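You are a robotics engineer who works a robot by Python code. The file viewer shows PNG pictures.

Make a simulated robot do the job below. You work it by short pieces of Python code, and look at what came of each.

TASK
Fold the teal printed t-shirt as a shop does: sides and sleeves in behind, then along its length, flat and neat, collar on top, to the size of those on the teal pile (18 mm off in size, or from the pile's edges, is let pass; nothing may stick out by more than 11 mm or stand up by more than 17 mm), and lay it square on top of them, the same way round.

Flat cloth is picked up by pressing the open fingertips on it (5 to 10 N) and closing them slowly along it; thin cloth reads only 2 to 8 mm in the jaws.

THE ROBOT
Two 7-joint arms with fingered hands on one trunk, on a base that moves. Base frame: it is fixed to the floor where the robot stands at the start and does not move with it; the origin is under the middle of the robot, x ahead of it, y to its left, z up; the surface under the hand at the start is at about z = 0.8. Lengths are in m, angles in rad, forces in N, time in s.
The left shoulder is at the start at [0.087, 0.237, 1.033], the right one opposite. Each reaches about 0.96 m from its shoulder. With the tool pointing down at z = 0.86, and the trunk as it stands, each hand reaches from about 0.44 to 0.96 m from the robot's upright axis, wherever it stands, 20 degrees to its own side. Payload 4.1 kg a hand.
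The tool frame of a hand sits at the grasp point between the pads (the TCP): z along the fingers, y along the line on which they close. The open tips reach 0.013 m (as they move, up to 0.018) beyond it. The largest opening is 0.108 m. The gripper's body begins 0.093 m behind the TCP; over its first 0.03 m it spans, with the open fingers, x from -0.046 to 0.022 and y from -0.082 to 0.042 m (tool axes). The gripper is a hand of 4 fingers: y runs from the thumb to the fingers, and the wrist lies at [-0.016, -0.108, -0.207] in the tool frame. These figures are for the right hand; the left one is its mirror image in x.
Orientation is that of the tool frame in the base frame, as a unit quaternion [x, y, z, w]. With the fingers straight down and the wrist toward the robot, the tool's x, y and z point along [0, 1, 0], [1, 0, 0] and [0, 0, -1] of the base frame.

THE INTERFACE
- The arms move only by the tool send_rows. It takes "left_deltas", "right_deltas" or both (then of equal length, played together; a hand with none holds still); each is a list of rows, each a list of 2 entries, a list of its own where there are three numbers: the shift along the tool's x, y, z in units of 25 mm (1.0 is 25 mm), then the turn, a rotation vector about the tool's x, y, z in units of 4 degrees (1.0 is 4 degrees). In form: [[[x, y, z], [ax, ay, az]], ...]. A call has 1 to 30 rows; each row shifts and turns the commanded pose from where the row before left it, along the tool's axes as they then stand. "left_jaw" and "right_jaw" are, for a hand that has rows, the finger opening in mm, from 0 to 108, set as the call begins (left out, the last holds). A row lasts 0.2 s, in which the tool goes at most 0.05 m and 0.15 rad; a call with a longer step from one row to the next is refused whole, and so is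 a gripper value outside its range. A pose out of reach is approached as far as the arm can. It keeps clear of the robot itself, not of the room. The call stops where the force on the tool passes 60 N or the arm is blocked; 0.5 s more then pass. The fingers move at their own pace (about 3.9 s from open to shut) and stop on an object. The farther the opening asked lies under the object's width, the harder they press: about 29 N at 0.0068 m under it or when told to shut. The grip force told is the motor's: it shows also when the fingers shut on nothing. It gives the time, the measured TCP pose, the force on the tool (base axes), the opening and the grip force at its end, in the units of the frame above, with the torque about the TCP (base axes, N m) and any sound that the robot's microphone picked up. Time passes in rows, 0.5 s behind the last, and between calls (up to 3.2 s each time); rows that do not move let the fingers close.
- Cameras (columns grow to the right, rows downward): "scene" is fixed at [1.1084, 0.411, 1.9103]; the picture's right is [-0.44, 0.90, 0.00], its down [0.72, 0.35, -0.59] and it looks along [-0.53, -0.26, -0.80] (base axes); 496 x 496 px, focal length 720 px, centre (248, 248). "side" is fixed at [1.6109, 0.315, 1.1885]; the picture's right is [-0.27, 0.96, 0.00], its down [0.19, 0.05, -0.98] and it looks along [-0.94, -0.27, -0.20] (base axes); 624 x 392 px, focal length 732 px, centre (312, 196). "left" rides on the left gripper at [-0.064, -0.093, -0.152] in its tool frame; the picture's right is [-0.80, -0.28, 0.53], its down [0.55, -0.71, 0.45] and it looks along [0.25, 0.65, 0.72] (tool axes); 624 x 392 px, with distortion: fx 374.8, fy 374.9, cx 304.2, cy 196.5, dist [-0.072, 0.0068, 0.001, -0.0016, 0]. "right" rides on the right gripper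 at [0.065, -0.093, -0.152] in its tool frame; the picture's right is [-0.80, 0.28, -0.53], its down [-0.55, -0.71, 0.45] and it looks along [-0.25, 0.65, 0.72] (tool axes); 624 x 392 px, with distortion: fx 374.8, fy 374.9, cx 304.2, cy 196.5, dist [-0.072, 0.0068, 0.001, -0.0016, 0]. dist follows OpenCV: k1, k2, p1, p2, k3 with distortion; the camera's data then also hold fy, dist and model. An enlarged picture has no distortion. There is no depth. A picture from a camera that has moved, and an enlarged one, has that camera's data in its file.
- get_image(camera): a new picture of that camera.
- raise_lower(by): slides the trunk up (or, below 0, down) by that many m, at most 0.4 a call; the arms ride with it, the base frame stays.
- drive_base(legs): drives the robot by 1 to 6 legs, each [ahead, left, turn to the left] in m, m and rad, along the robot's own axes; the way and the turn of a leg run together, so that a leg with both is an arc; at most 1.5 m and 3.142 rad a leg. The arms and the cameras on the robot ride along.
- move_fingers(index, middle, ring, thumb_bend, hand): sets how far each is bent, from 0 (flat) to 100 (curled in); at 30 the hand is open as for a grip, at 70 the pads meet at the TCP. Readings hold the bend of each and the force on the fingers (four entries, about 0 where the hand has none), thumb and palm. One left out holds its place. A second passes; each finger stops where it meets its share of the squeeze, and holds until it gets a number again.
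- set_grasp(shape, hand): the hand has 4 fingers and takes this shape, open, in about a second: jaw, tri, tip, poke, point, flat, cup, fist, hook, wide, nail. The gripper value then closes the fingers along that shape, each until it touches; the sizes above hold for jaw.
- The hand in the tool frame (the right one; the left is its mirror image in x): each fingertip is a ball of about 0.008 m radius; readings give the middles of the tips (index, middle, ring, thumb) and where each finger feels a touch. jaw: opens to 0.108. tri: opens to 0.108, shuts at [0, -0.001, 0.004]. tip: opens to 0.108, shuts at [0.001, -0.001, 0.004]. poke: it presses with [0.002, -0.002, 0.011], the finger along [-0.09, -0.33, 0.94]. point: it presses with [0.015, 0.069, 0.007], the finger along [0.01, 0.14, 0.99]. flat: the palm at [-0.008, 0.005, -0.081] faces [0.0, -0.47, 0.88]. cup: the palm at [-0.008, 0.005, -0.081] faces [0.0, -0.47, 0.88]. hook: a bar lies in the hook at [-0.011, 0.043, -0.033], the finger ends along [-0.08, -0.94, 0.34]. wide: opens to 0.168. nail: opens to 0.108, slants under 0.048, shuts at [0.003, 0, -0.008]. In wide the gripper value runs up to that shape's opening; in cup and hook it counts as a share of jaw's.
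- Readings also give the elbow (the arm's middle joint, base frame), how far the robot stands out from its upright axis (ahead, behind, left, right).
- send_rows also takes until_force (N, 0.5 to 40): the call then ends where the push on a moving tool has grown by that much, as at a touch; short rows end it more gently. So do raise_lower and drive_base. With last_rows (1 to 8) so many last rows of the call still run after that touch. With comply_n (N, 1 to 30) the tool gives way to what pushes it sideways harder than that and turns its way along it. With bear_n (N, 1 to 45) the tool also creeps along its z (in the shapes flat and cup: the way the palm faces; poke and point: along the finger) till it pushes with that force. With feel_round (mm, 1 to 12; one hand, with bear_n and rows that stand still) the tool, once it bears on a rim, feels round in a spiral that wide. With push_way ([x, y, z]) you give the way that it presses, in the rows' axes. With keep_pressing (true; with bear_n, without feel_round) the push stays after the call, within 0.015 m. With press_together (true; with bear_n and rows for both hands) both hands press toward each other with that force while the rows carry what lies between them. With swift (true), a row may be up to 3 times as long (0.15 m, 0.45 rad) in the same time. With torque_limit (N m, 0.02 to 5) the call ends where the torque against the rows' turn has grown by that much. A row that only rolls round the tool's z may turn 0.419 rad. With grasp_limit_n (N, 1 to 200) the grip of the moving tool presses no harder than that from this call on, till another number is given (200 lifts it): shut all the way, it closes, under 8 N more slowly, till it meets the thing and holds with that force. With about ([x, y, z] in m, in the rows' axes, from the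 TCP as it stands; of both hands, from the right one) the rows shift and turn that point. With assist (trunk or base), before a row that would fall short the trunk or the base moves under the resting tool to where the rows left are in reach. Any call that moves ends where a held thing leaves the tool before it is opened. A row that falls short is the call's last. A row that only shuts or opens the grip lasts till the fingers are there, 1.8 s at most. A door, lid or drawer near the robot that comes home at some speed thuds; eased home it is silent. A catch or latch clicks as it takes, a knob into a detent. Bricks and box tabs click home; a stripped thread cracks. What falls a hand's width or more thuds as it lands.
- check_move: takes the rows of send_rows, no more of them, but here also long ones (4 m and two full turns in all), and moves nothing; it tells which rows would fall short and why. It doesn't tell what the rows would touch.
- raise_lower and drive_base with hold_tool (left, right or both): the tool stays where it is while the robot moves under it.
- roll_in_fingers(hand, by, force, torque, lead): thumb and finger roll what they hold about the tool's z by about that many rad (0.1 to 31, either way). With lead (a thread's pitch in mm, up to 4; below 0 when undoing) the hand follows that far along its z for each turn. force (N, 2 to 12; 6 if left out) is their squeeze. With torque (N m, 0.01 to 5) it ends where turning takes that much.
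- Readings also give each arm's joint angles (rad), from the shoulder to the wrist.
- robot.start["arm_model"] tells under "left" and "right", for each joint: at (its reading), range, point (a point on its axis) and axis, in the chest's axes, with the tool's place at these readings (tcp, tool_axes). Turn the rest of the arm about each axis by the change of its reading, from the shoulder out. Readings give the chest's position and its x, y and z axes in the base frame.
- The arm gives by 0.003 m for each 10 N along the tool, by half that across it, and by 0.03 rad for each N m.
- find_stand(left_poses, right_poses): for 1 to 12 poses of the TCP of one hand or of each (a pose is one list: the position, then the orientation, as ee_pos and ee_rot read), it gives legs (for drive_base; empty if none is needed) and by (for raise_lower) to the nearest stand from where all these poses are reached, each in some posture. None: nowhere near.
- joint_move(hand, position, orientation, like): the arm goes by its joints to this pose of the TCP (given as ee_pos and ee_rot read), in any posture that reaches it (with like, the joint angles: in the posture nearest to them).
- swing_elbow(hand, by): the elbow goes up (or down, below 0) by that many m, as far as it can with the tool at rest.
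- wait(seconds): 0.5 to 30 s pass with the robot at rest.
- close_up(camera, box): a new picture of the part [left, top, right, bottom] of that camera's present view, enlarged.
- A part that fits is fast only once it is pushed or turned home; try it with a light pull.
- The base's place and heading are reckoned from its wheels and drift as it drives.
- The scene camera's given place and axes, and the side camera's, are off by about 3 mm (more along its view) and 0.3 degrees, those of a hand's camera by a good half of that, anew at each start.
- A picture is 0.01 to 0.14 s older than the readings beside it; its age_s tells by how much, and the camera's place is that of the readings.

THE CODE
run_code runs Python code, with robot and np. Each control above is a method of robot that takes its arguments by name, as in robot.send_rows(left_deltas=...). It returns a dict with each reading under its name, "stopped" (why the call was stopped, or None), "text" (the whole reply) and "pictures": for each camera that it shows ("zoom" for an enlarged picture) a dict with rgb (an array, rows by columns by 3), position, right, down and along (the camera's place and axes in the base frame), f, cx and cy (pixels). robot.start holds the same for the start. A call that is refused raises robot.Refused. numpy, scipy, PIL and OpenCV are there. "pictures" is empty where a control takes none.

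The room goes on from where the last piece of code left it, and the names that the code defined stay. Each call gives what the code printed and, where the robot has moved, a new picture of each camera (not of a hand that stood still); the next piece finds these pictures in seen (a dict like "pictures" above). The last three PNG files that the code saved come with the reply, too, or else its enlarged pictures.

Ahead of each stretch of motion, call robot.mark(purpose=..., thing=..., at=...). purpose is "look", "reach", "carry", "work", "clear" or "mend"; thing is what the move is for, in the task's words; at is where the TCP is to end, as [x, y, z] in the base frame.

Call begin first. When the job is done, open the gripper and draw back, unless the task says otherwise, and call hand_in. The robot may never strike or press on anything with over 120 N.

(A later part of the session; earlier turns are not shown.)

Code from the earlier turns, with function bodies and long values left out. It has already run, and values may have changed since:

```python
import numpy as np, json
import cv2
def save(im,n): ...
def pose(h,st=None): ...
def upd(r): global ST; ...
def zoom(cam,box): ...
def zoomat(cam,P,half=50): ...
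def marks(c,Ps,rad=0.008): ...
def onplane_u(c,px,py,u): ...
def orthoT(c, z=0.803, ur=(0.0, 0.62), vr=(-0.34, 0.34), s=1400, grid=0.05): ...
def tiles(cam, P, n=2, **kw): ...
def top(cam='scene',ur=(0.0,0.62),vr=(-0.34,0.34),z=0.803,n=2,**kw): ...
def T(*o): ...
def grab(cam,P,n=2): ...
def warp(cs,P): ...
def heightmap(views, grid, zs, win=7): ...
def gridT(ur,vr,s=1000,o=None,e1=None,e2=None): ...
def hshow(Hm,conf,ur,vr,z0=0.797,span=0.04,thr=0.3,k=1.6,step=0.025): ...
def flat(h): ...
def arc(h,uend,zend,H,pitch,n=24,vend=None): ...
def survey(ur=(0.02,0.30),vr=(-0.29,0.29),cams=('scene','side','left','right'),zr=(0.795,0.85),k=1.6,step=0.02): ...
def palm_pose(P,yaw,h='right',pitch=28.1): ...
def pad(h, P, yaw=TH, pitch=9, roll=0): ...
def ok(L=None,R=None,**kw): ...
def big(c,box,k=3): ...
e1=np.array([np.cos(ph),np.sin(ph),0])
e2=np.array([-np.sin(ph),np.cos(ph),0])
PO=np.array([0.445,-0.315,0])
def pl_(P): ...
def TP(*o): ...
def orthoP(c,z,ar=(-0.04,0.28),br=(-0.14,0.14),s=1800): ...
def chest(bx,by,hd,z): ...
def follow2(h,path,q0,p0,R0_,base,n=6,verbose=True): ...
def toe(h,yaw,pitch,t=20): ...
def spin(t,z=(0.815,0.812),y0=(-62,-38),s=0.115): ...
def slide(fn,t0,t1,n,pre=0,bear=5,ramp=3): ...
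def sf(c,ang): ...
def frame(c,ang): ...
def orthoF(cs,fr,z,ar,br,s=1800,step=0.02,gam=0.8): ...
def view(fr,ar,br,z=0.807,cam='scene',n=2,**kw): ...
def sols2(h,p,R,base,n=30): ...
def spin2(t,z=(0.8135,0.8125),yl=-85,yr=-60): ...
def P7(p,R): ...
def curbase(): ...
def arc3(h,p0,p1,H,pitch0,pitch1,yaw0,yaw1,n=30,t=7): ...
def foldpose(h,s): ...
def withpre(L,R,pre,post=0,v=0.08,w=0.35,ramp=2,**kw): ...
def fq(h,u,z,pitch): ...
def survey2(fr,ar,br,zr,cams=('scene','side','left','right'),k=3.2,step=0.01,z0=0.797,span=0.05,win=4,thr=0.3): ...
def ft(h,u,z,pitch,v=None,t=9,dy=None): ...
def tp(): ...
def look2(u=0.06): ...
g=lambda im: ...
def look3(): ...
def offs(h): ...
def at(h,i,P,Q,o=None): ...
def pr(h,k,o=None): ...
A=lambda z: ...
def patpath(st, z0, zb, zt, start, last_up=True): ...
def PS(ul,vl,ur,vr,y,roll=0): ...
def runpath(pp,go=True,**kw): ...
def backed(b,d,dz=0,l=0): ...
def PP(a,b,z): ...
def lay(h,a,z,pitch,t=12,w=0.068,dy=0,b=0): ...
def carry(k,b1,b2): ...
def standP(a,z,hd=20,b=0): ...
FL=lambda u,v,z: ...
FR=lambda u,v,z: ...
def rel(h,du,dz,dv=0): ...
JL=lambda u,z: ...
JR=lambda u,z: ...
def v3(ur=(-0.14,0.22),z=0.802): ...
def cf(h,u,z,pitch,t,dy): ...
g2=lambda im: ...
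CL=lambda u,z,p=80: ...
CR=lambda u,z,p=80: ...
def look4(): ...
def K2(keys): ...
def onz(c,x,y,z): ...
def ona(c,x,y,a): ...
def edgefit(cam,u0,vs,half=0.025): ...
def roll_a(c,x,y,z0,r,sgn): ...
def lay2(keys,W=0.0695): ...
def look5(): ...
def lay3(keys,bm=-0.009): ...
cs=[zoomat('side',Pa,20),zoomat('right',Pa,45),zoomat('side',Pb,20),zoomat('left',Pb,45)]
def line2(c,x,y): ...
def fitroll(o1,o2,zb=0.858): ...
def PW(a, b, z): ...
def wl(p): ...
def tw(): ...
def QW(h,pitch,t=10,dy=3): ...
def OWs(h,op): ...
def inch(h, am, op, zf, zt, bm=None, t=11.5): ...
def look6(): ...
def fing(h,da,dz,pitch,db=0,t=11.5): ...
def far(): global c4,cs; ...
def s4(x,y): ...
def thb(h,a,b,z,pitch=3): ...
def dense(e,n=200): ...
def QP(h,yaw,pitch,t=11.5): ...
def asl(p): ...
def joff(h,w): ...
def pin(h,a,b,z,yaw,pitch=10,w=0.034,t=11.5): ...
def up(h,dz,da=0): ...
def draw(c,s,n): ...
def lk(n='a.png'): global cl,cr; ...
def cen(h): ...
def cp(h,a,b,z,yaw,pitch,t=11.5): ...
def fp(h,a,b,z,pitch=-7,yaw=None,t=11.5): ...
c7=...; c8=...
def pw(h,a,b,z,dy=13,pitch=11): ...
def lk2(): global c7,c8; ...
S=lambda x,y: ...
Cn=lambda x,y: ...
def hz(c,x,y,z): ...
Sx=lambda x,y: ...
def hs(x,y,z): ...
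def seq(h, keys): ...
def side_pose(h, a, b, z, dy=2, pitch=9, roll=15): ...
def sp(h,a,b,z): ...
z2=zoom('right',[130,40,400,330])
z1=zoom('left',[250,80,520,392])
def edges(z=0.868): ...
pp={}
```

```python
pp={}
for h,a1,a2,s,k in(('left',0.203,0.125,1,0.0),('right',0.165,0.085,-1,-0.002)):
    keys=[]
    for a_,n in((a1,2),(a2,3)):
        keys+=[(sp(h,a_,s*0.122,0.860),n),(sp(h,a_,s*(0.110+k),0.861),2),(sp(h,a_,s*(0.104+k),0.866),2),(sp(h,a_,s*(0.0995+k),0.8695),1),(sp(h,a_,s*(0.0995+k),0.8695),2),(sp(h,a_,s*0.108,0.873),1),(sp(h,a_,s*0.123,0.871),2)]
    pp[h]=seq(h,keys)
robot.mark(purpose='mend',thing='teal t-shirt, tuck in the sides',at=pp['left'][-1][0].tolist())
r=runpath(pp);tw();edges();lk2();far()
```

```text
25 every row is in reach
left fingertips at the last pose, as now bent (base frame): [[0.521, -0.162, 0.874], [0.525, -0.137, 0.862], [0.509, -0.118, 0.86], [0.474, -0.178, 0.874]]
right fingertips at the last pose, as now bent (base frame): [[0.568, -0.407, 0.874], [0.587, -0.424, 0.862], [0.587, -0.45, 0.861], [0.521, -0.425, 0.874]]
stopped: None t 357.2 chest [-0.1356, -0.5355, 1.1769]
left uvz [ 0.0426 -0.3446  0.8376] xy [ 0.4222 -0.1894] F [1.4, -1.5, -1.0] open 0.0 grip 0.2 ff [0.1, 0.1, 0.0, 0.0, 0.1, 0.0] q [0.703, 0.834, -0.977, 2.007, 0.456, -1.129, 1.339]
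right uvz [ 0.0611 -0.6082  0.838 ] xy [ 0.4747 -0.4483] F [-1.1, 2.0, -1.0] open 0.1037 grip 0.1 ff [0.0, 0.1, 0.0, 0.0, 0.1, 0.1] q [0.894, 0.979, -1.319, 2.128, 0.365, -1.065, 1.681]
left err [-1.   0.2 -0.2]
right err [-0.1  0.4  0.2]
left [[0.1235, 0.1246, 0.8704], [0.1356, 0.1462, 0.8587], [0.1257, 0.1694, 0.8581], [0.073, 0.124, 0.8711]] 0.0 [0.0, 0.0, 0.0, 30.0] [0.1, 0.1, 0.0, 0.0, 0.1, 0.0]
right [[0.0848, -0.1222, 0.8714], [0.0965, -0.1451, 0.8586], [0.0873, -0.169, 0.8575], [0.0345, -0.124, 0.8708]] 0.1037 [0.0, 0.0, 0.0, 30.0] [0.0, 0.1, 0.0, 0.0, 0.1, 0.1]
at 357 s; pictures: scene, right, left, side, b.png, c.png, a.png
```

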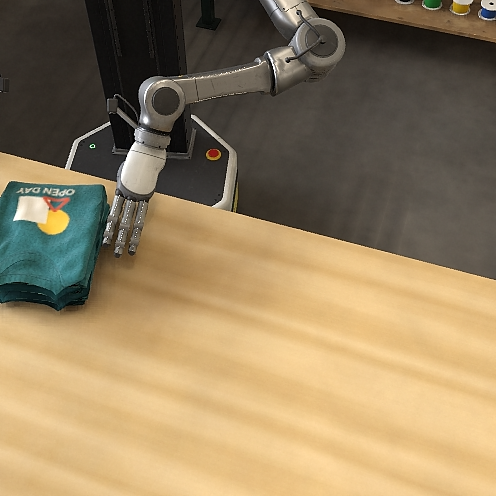

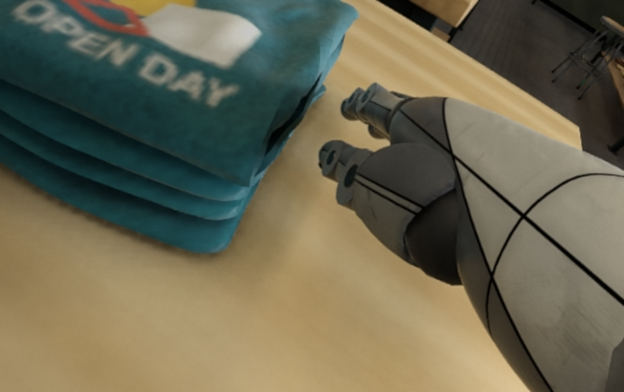

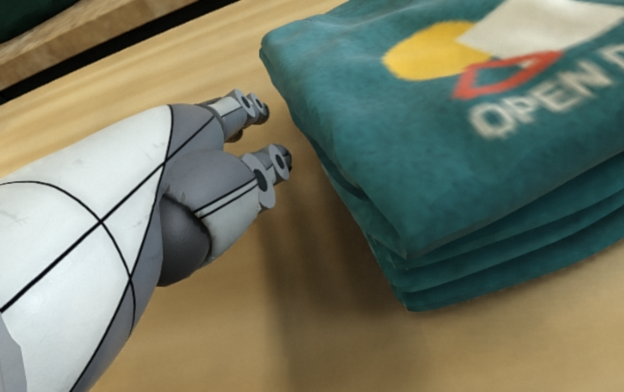

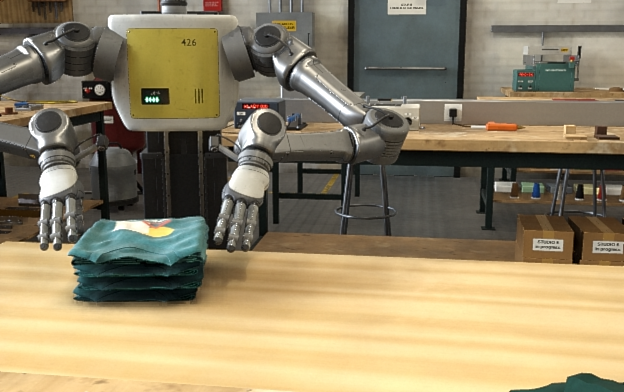

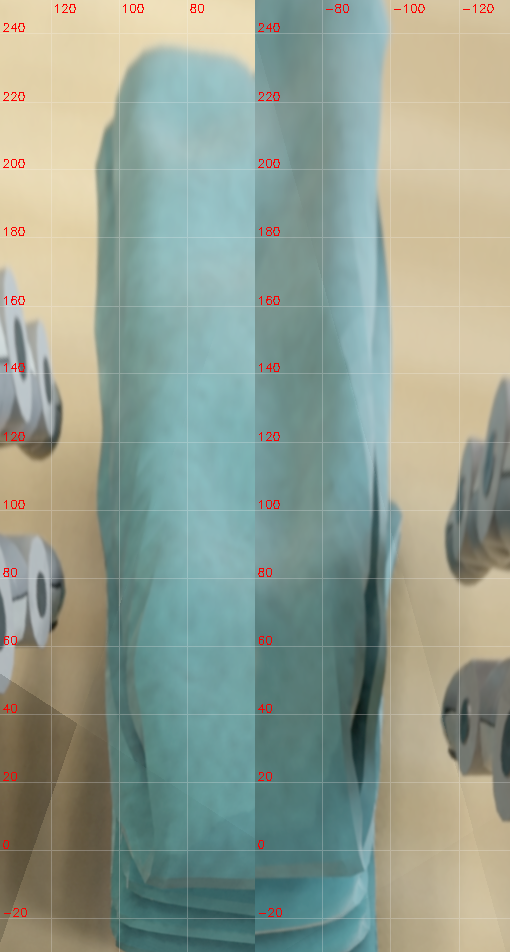

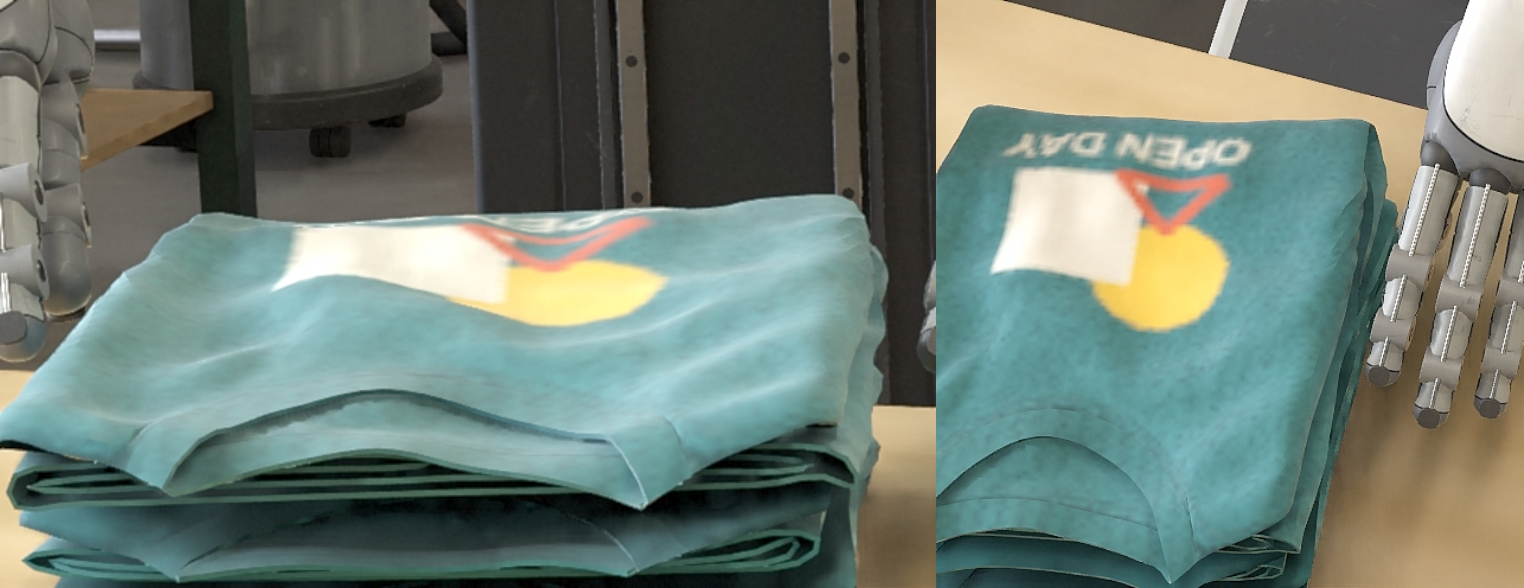

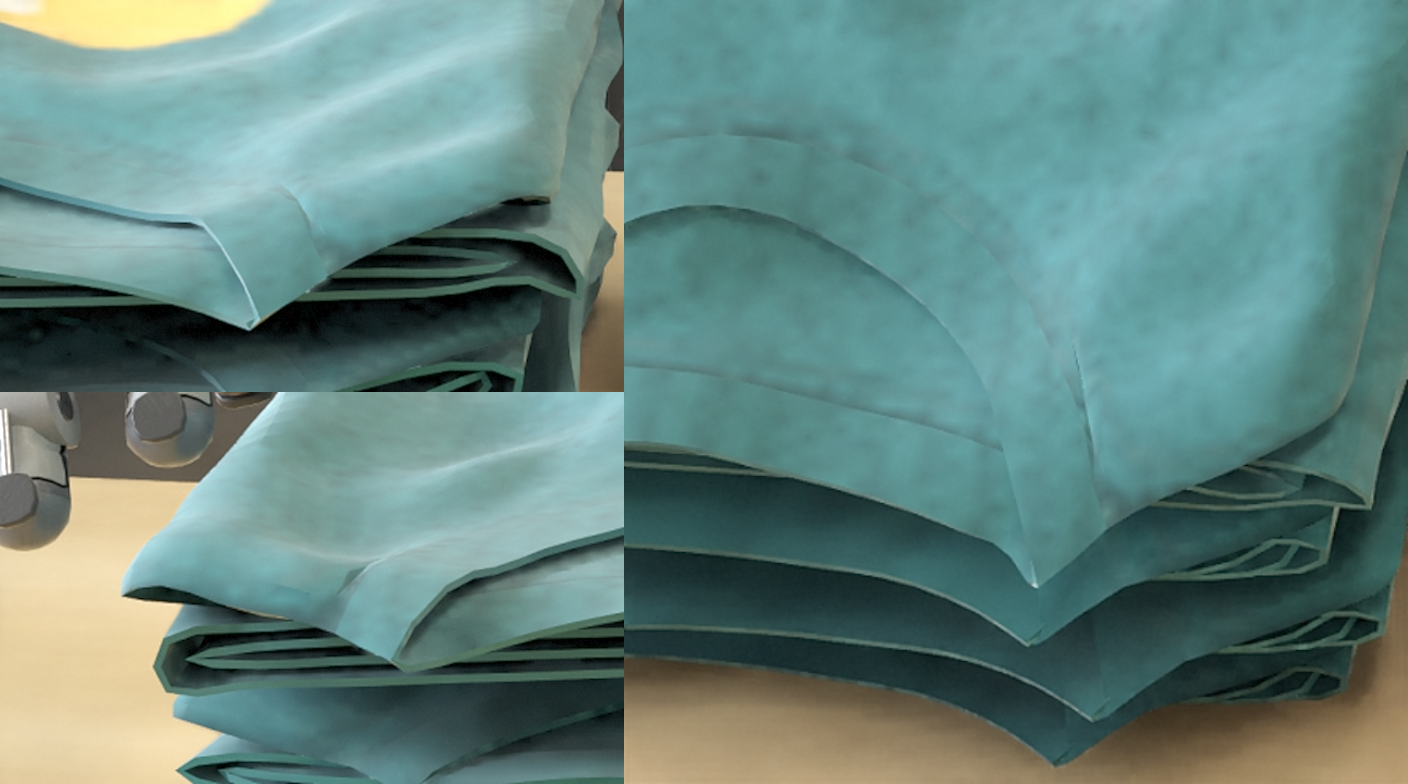

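```python
S=lambda x,y:(c8,x/1.5,y/1.5);Cn=lambda x,y:(c7,(x-936)*496/588,y*496/588)
for n,p,q in [('corner L',(850,198),(1368,121)),('tri apex',(555,266),(1164,232)),('tri R',(463,226),(1117,172)),('tri L',(648,219),(1228,178)),('white far R',(273,290),(990,273)),('white ridge',(352,275),(1045,269)),('white far L',(505,303),(1133,284)),('white near R',(298,229),(1015,170)),('yellow L',(667,277),(1229,260)),('neck front',(378,390),(1050,437)),('corner R',(195,215),(980,106))]:
    print(n,TP(S(*p),Cn(*q)))
for n,p,q in [('tipL',(249,329),(1035,586)),('hemL',(578,292),(1372,506)),('shL',(549,200),(1335,415)),('pile top shL',(537,325),(1330,555))]:
    print(n,TP((cs[0],*p),s4(*q)))
for a_ in(0.21,0.22,0.23,0.24):
    print(a_,'tipR',ona(cs[1],402,671-392,a_),'shR',ona(cs[1],122,595-392,a_),'hemR',ona(cs[1],153,668-392,a_))
c9=zoomat('scene',PP(0.10,0.0,0.88),72);save(g(cv2.resize(c9['rgb'],(992,992))),'a.png')
```

```text
corner L (array([-0.0083,  0.0901,  0.8813]), [array([-0.2, -0.2]), array([0.3, 0. ])])
tri apex (array([0.0645, 0.0155, 0.8808]), [array([-1.3, -0.6]), array([1.2, 0.3])])
tri R (array([ 0.0365, -0.0127,  0.8857]), [array([-0.4, -0.3]), array([0.4, 0.1])])
tri L (array([0.0356, 0.0377, 0.8866]), [array([-0.5, -0.3]), array([0.5, 0.1])])
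white far R (array([ 0.0967, -0.053 ,  0.8835]), [array([-0.4, -0.3]), array([0.5, 0.1])])
white ridge (array([ 0.0932, -0.0311,  0.8856]), [array([4.6, 1.4]), array([-3.5, -0.9])])
white far L (array([0.0914, 0.0069, 0.8772]), [array([1.4, 0.3]), array([-1. , -0.3])])
white near R (array([ 0.0411, -0.057 ,  0.8869]), [array([-1.4, -0.7]), array([1.3, 0.3])])
yellow L (array([0.0763, 0.0472, 0.88  ]), [array([-0.5, -0.3]), array([0.5, 0.1])])
neck front (array([ 0.1734, -0.0098,  0.8753]), [array([9. , 2.8]), array([-6.9, -1.6])])
corner R (array([-0.0005, -0.0906,  0.8805]), [array([5.8, 1.9]), array([-4.7, -1.2])])
tipL (array([0.2321, 0.0578, 0.8621]), [array([1.6, 0.2]), array([-0.8, -0.2])])
hemL (array([0.2107, 0.1068, 0.8605]), [array([2. , 0.4]), array([-1.1, -0.4])])
shL (array([0.2026, 0.1017, 0.8736]), [array([-0.5, -0.4]), array([0.6, 0.1])])
pile top shL (array([0.2187, 0.1011, 0.8576]), [array([3.4, 0.8]), array([-1.9, -0.6])])
0.21 tipR [ 0.21   -0.057   0.8613] shR [ 0.21   -0.0993  0.8746] hemR [ 0.21   -0.0953  0.8627]
0.22 tipR [ 0.22   -0.0547  0.8643] shR [ 0.22   -0.0966  0.8775] hemR [ 0.22   -0.0927  0.8656]
0.23 tipR [ 0.23   -0.0524  0.8672] shR [ 0.23   -0.0939  0.8803] hemR [ 0.23   -0.09    0.8685]
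0.24 tipR [ 0.24   -0.0502  0.8702] shR [ 0.24   -0.0913  0.8831] hemR [ 0.24   -0.0874  0.8715]
at 357 s; pictures: a.png
```

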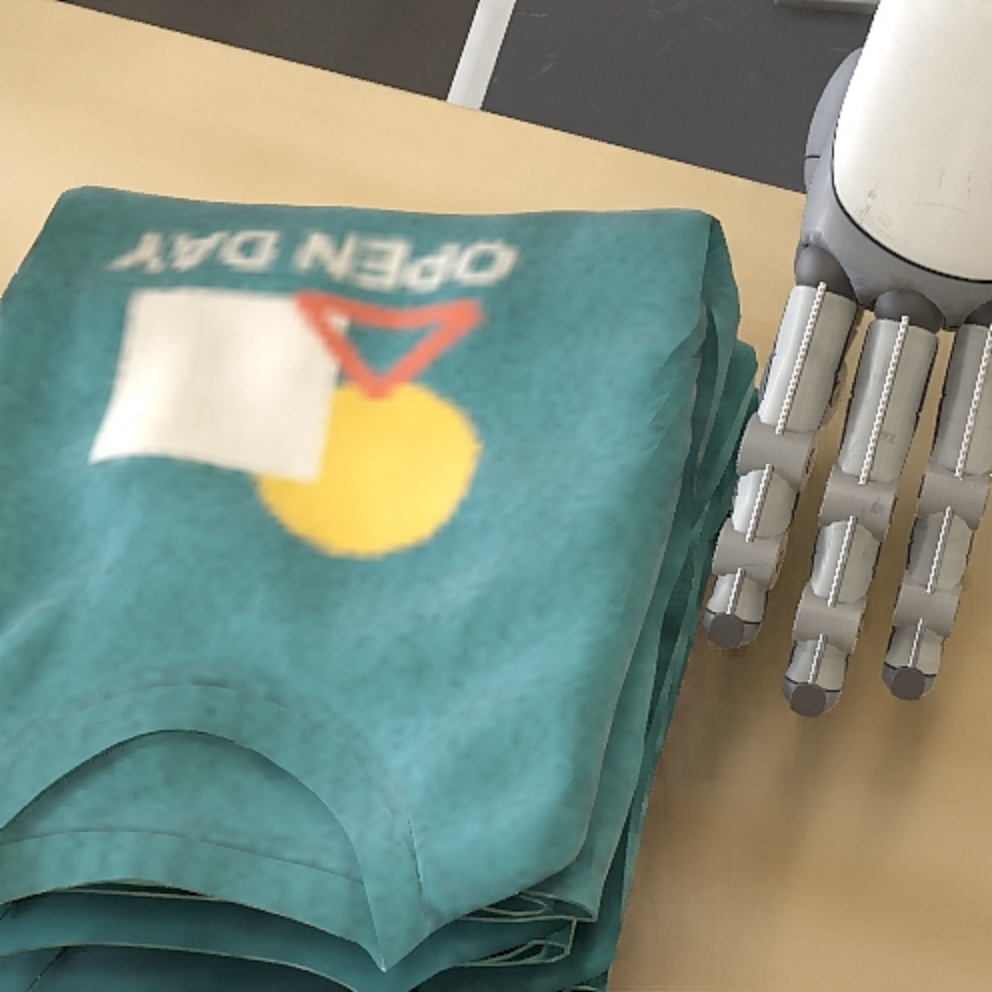

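```python
L=[sp('left',0.12,0.15,0.895),side_pose('left',0.04,0.20,1.0,0,-5,5)]
R=[sp('right',0.082,-0.15,0.895),side_pose('right',0.04,-0.20,1.0,0,-5,5)]
if ok(L,R,v=0.12):
    robot.mark(purpose='clear',thing='teal t-shirt',at=L[-1][0].tolist())
    r=withpre(L,R,0,v=0.12,left_jaw=108,right_jaw=108);tw();lk2()
    cl=robot.get_image(camera='left')['pictures']['left']['rgb'];cr=robot.get_image(camera='right')['pictures']['right']['rgb']
    outs=[]
    for cam in('left','right'):
        o_,m_=view((PO-0.006*e2,e1,e2),(-0.06,0.26),(-0.13,0.13),z=0.874,cam=cam,s=2400);outs.append(o_)
    save(g(np.hstack(outs)),'b.png')
```

```text
12 rows; every row is in reach
stopped: None t 359.9 chest [-0.1359, -0.5354, 1.1768]
left uvz [-0.0609 -0.2843  0.9832] xy [ 0.3118 -0.143 ] F [0.3, 0.4, -0.9] open 0.0 grip 0.0 ff [0.1, 0.0, 0.0, 0.0, 0.1, 0.0] q [0.902, 1.183, -0.846, 2.393, 0.944, -1.473, 1.358]
right uvz [ 0.0303 -0.6977  0.9838] xy [ 0.4558 -0.5411] F [-0.5, -0.5, 0.0] open 0.1037 grip 0.0 ff [0.0, 0.0, 0.0, 0.0, 0.1, 0.1] q [1.223, 1.302, -1.26, 2.405, 0.949, -1.264, 1.531]
left err mm [ 0.2  0.1 -0.3] 11 rows
right err mm [-0.4 -0.1  0.3] 11 rows
left [[0.0394, 0.2014, 1.0006], [0.0498, 0.2249, 0.9914], [0.04, 0.2476, 0.9961], [-0.0105, 0.1995, 1.0078]] 0.0 [0.0, 0.0, 0.0, 30.0] [0.1, 0.0, 0.0, 0.0, 0.1, 0.0]
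right [[0.0393, -0.1998, 1.0012], [0.0491, -0.2248, 0.9911], [0.0399, -0.2483, 0.9952], [-0.0107, -0.2005, 1.0077]] 0.1037 [0.0, 0.0, 0.0, 30.0] [0.0, 0.0, 0.0, 0.0, 0.1, 0.1]
at 360 s; pictures: scene, right, left, side, c.png, b.png
```

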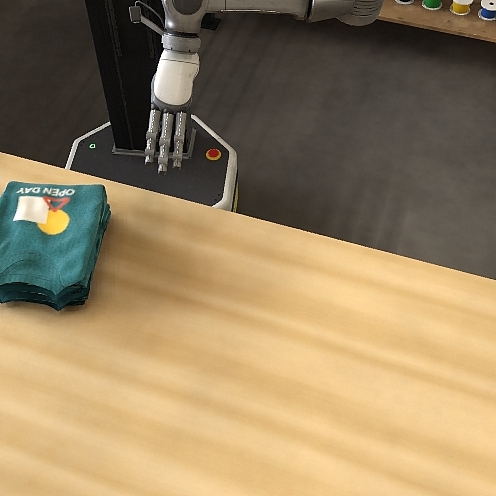

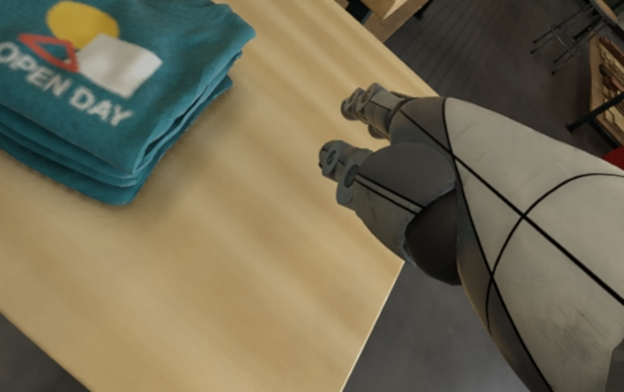

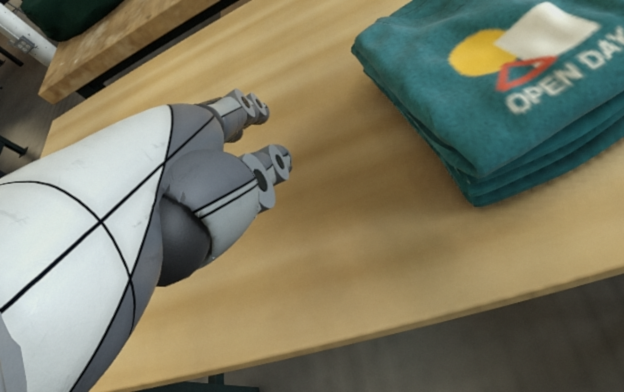

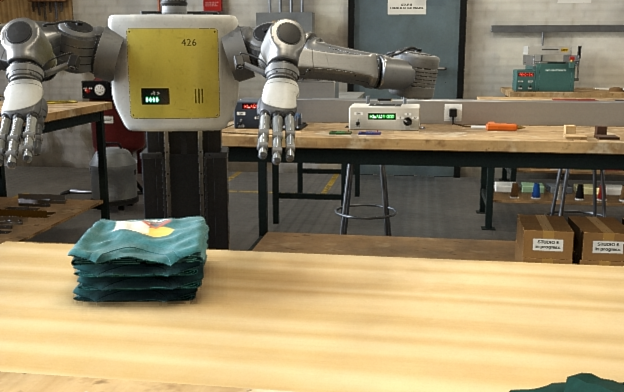

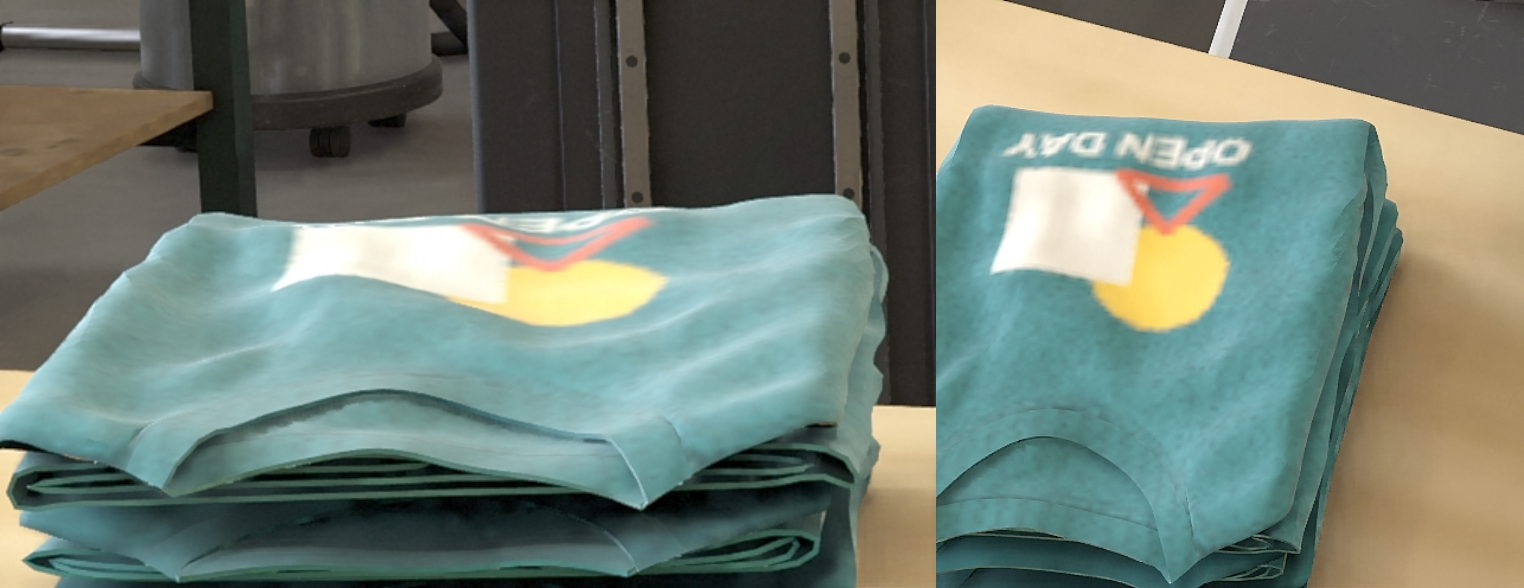

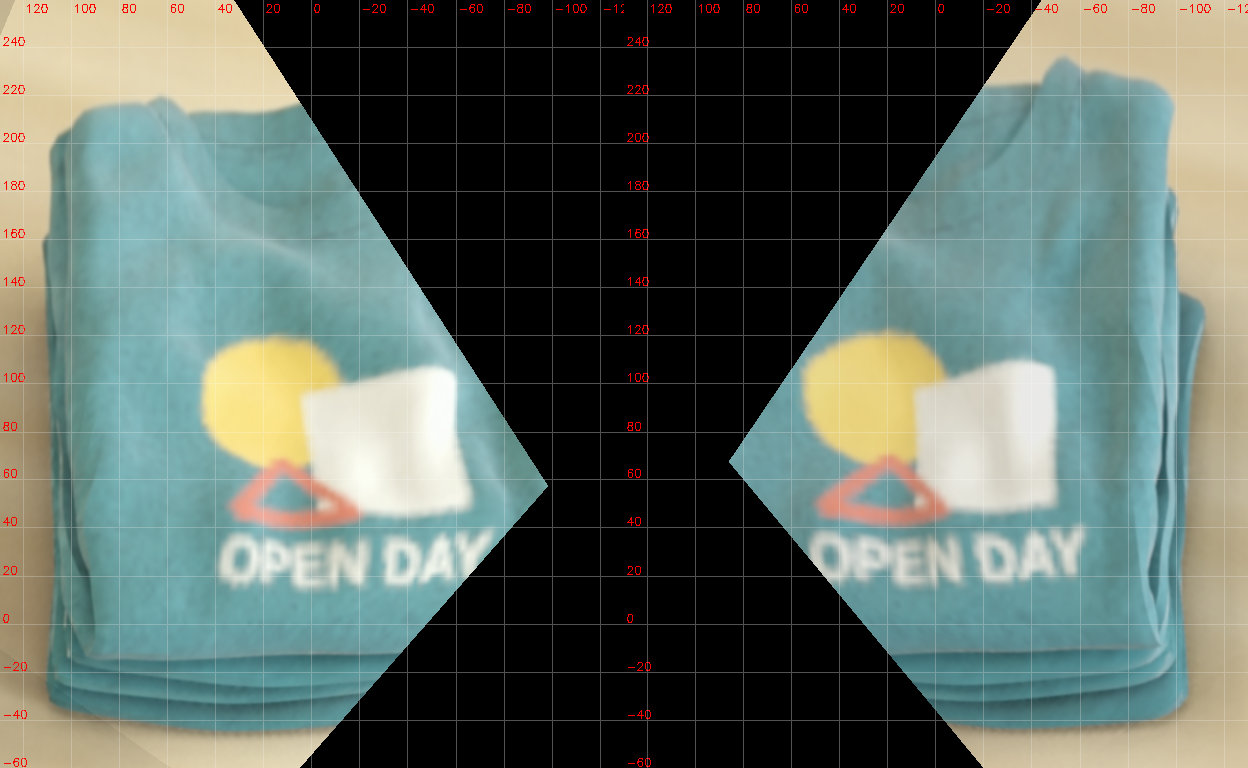

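```python
robot.mark(purpose='clear',thing='teal t-shirt',at=pose('left')[0].tolist())
for h in('left','right'): r=upd(robot.set_grasp(shape='jaw',hand=h))
r=upd(robot.wait(seconds=0.5));tw();lk2()
```

```text
left [[-0.0045, 0.203, 0.9722], [-0.0043, 0.2212, 0.9705], [-0.0039, 0.238, 0.9742], [-0.1266, 0.2193, 0.9832]] 0.1034 [30.0, 30.0, 30.0, 33.0] [0.0, 0.0, 0.0, 0.0, 0.0, 0.0]
right [[-0.0091, -0.2018, 0.9732], [-0.0058, -0.221, 0.9713], [-0.0065, -0.2394, 0.9732], [-0.1273, -0.2191, 0.9831]] 0.107 [31.0, 30.0, 30.0, 29.0] [0.1, 0.1, 0.0, 0.0, 0.0, 0.0]
at 362 s; pictures: scene, right, left, side, c.png
```

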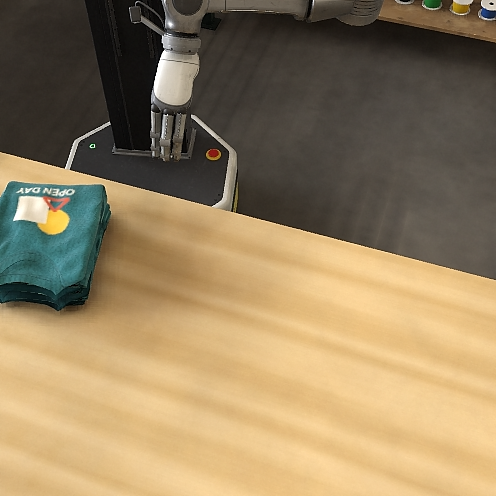

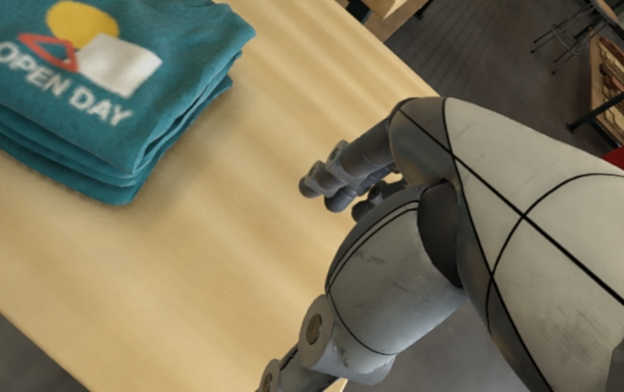

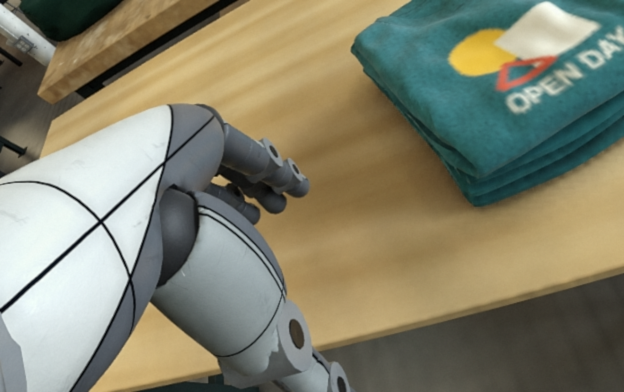

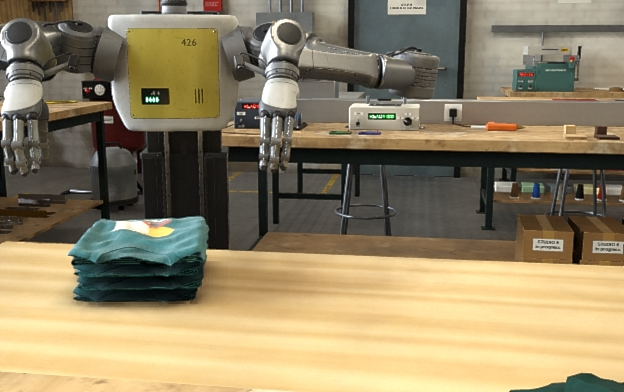

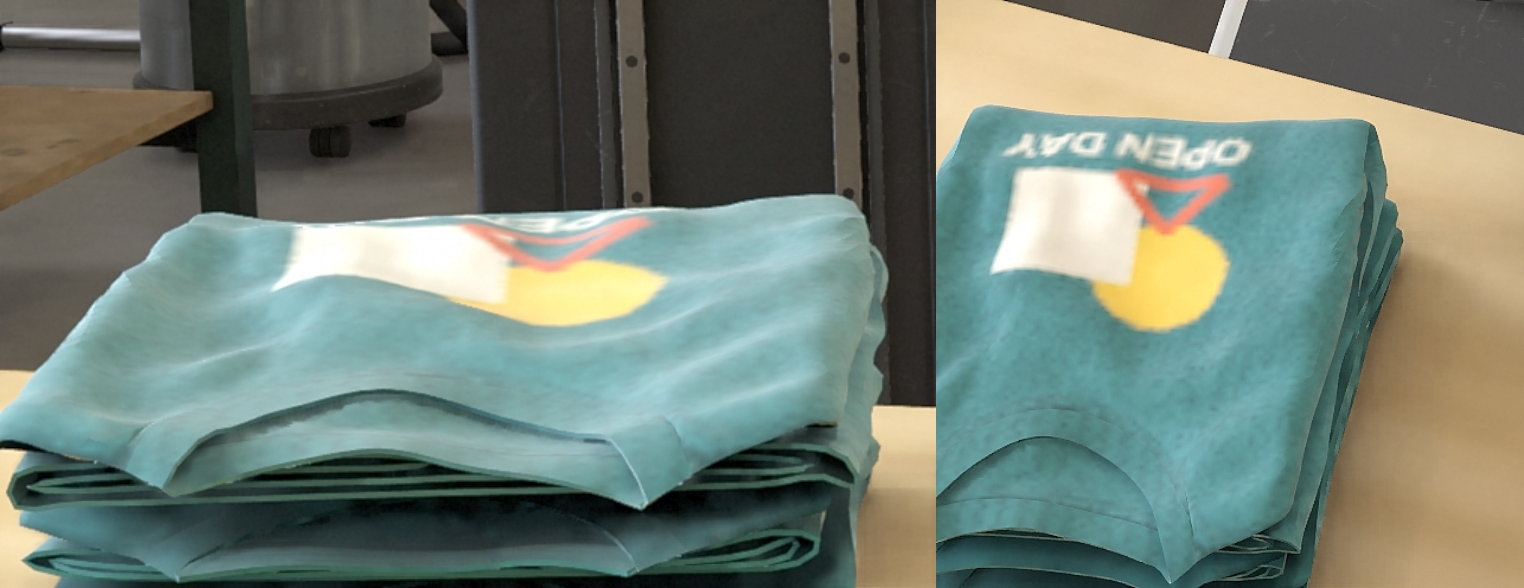

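Request:
hand_in()

```text
Handed in.
```

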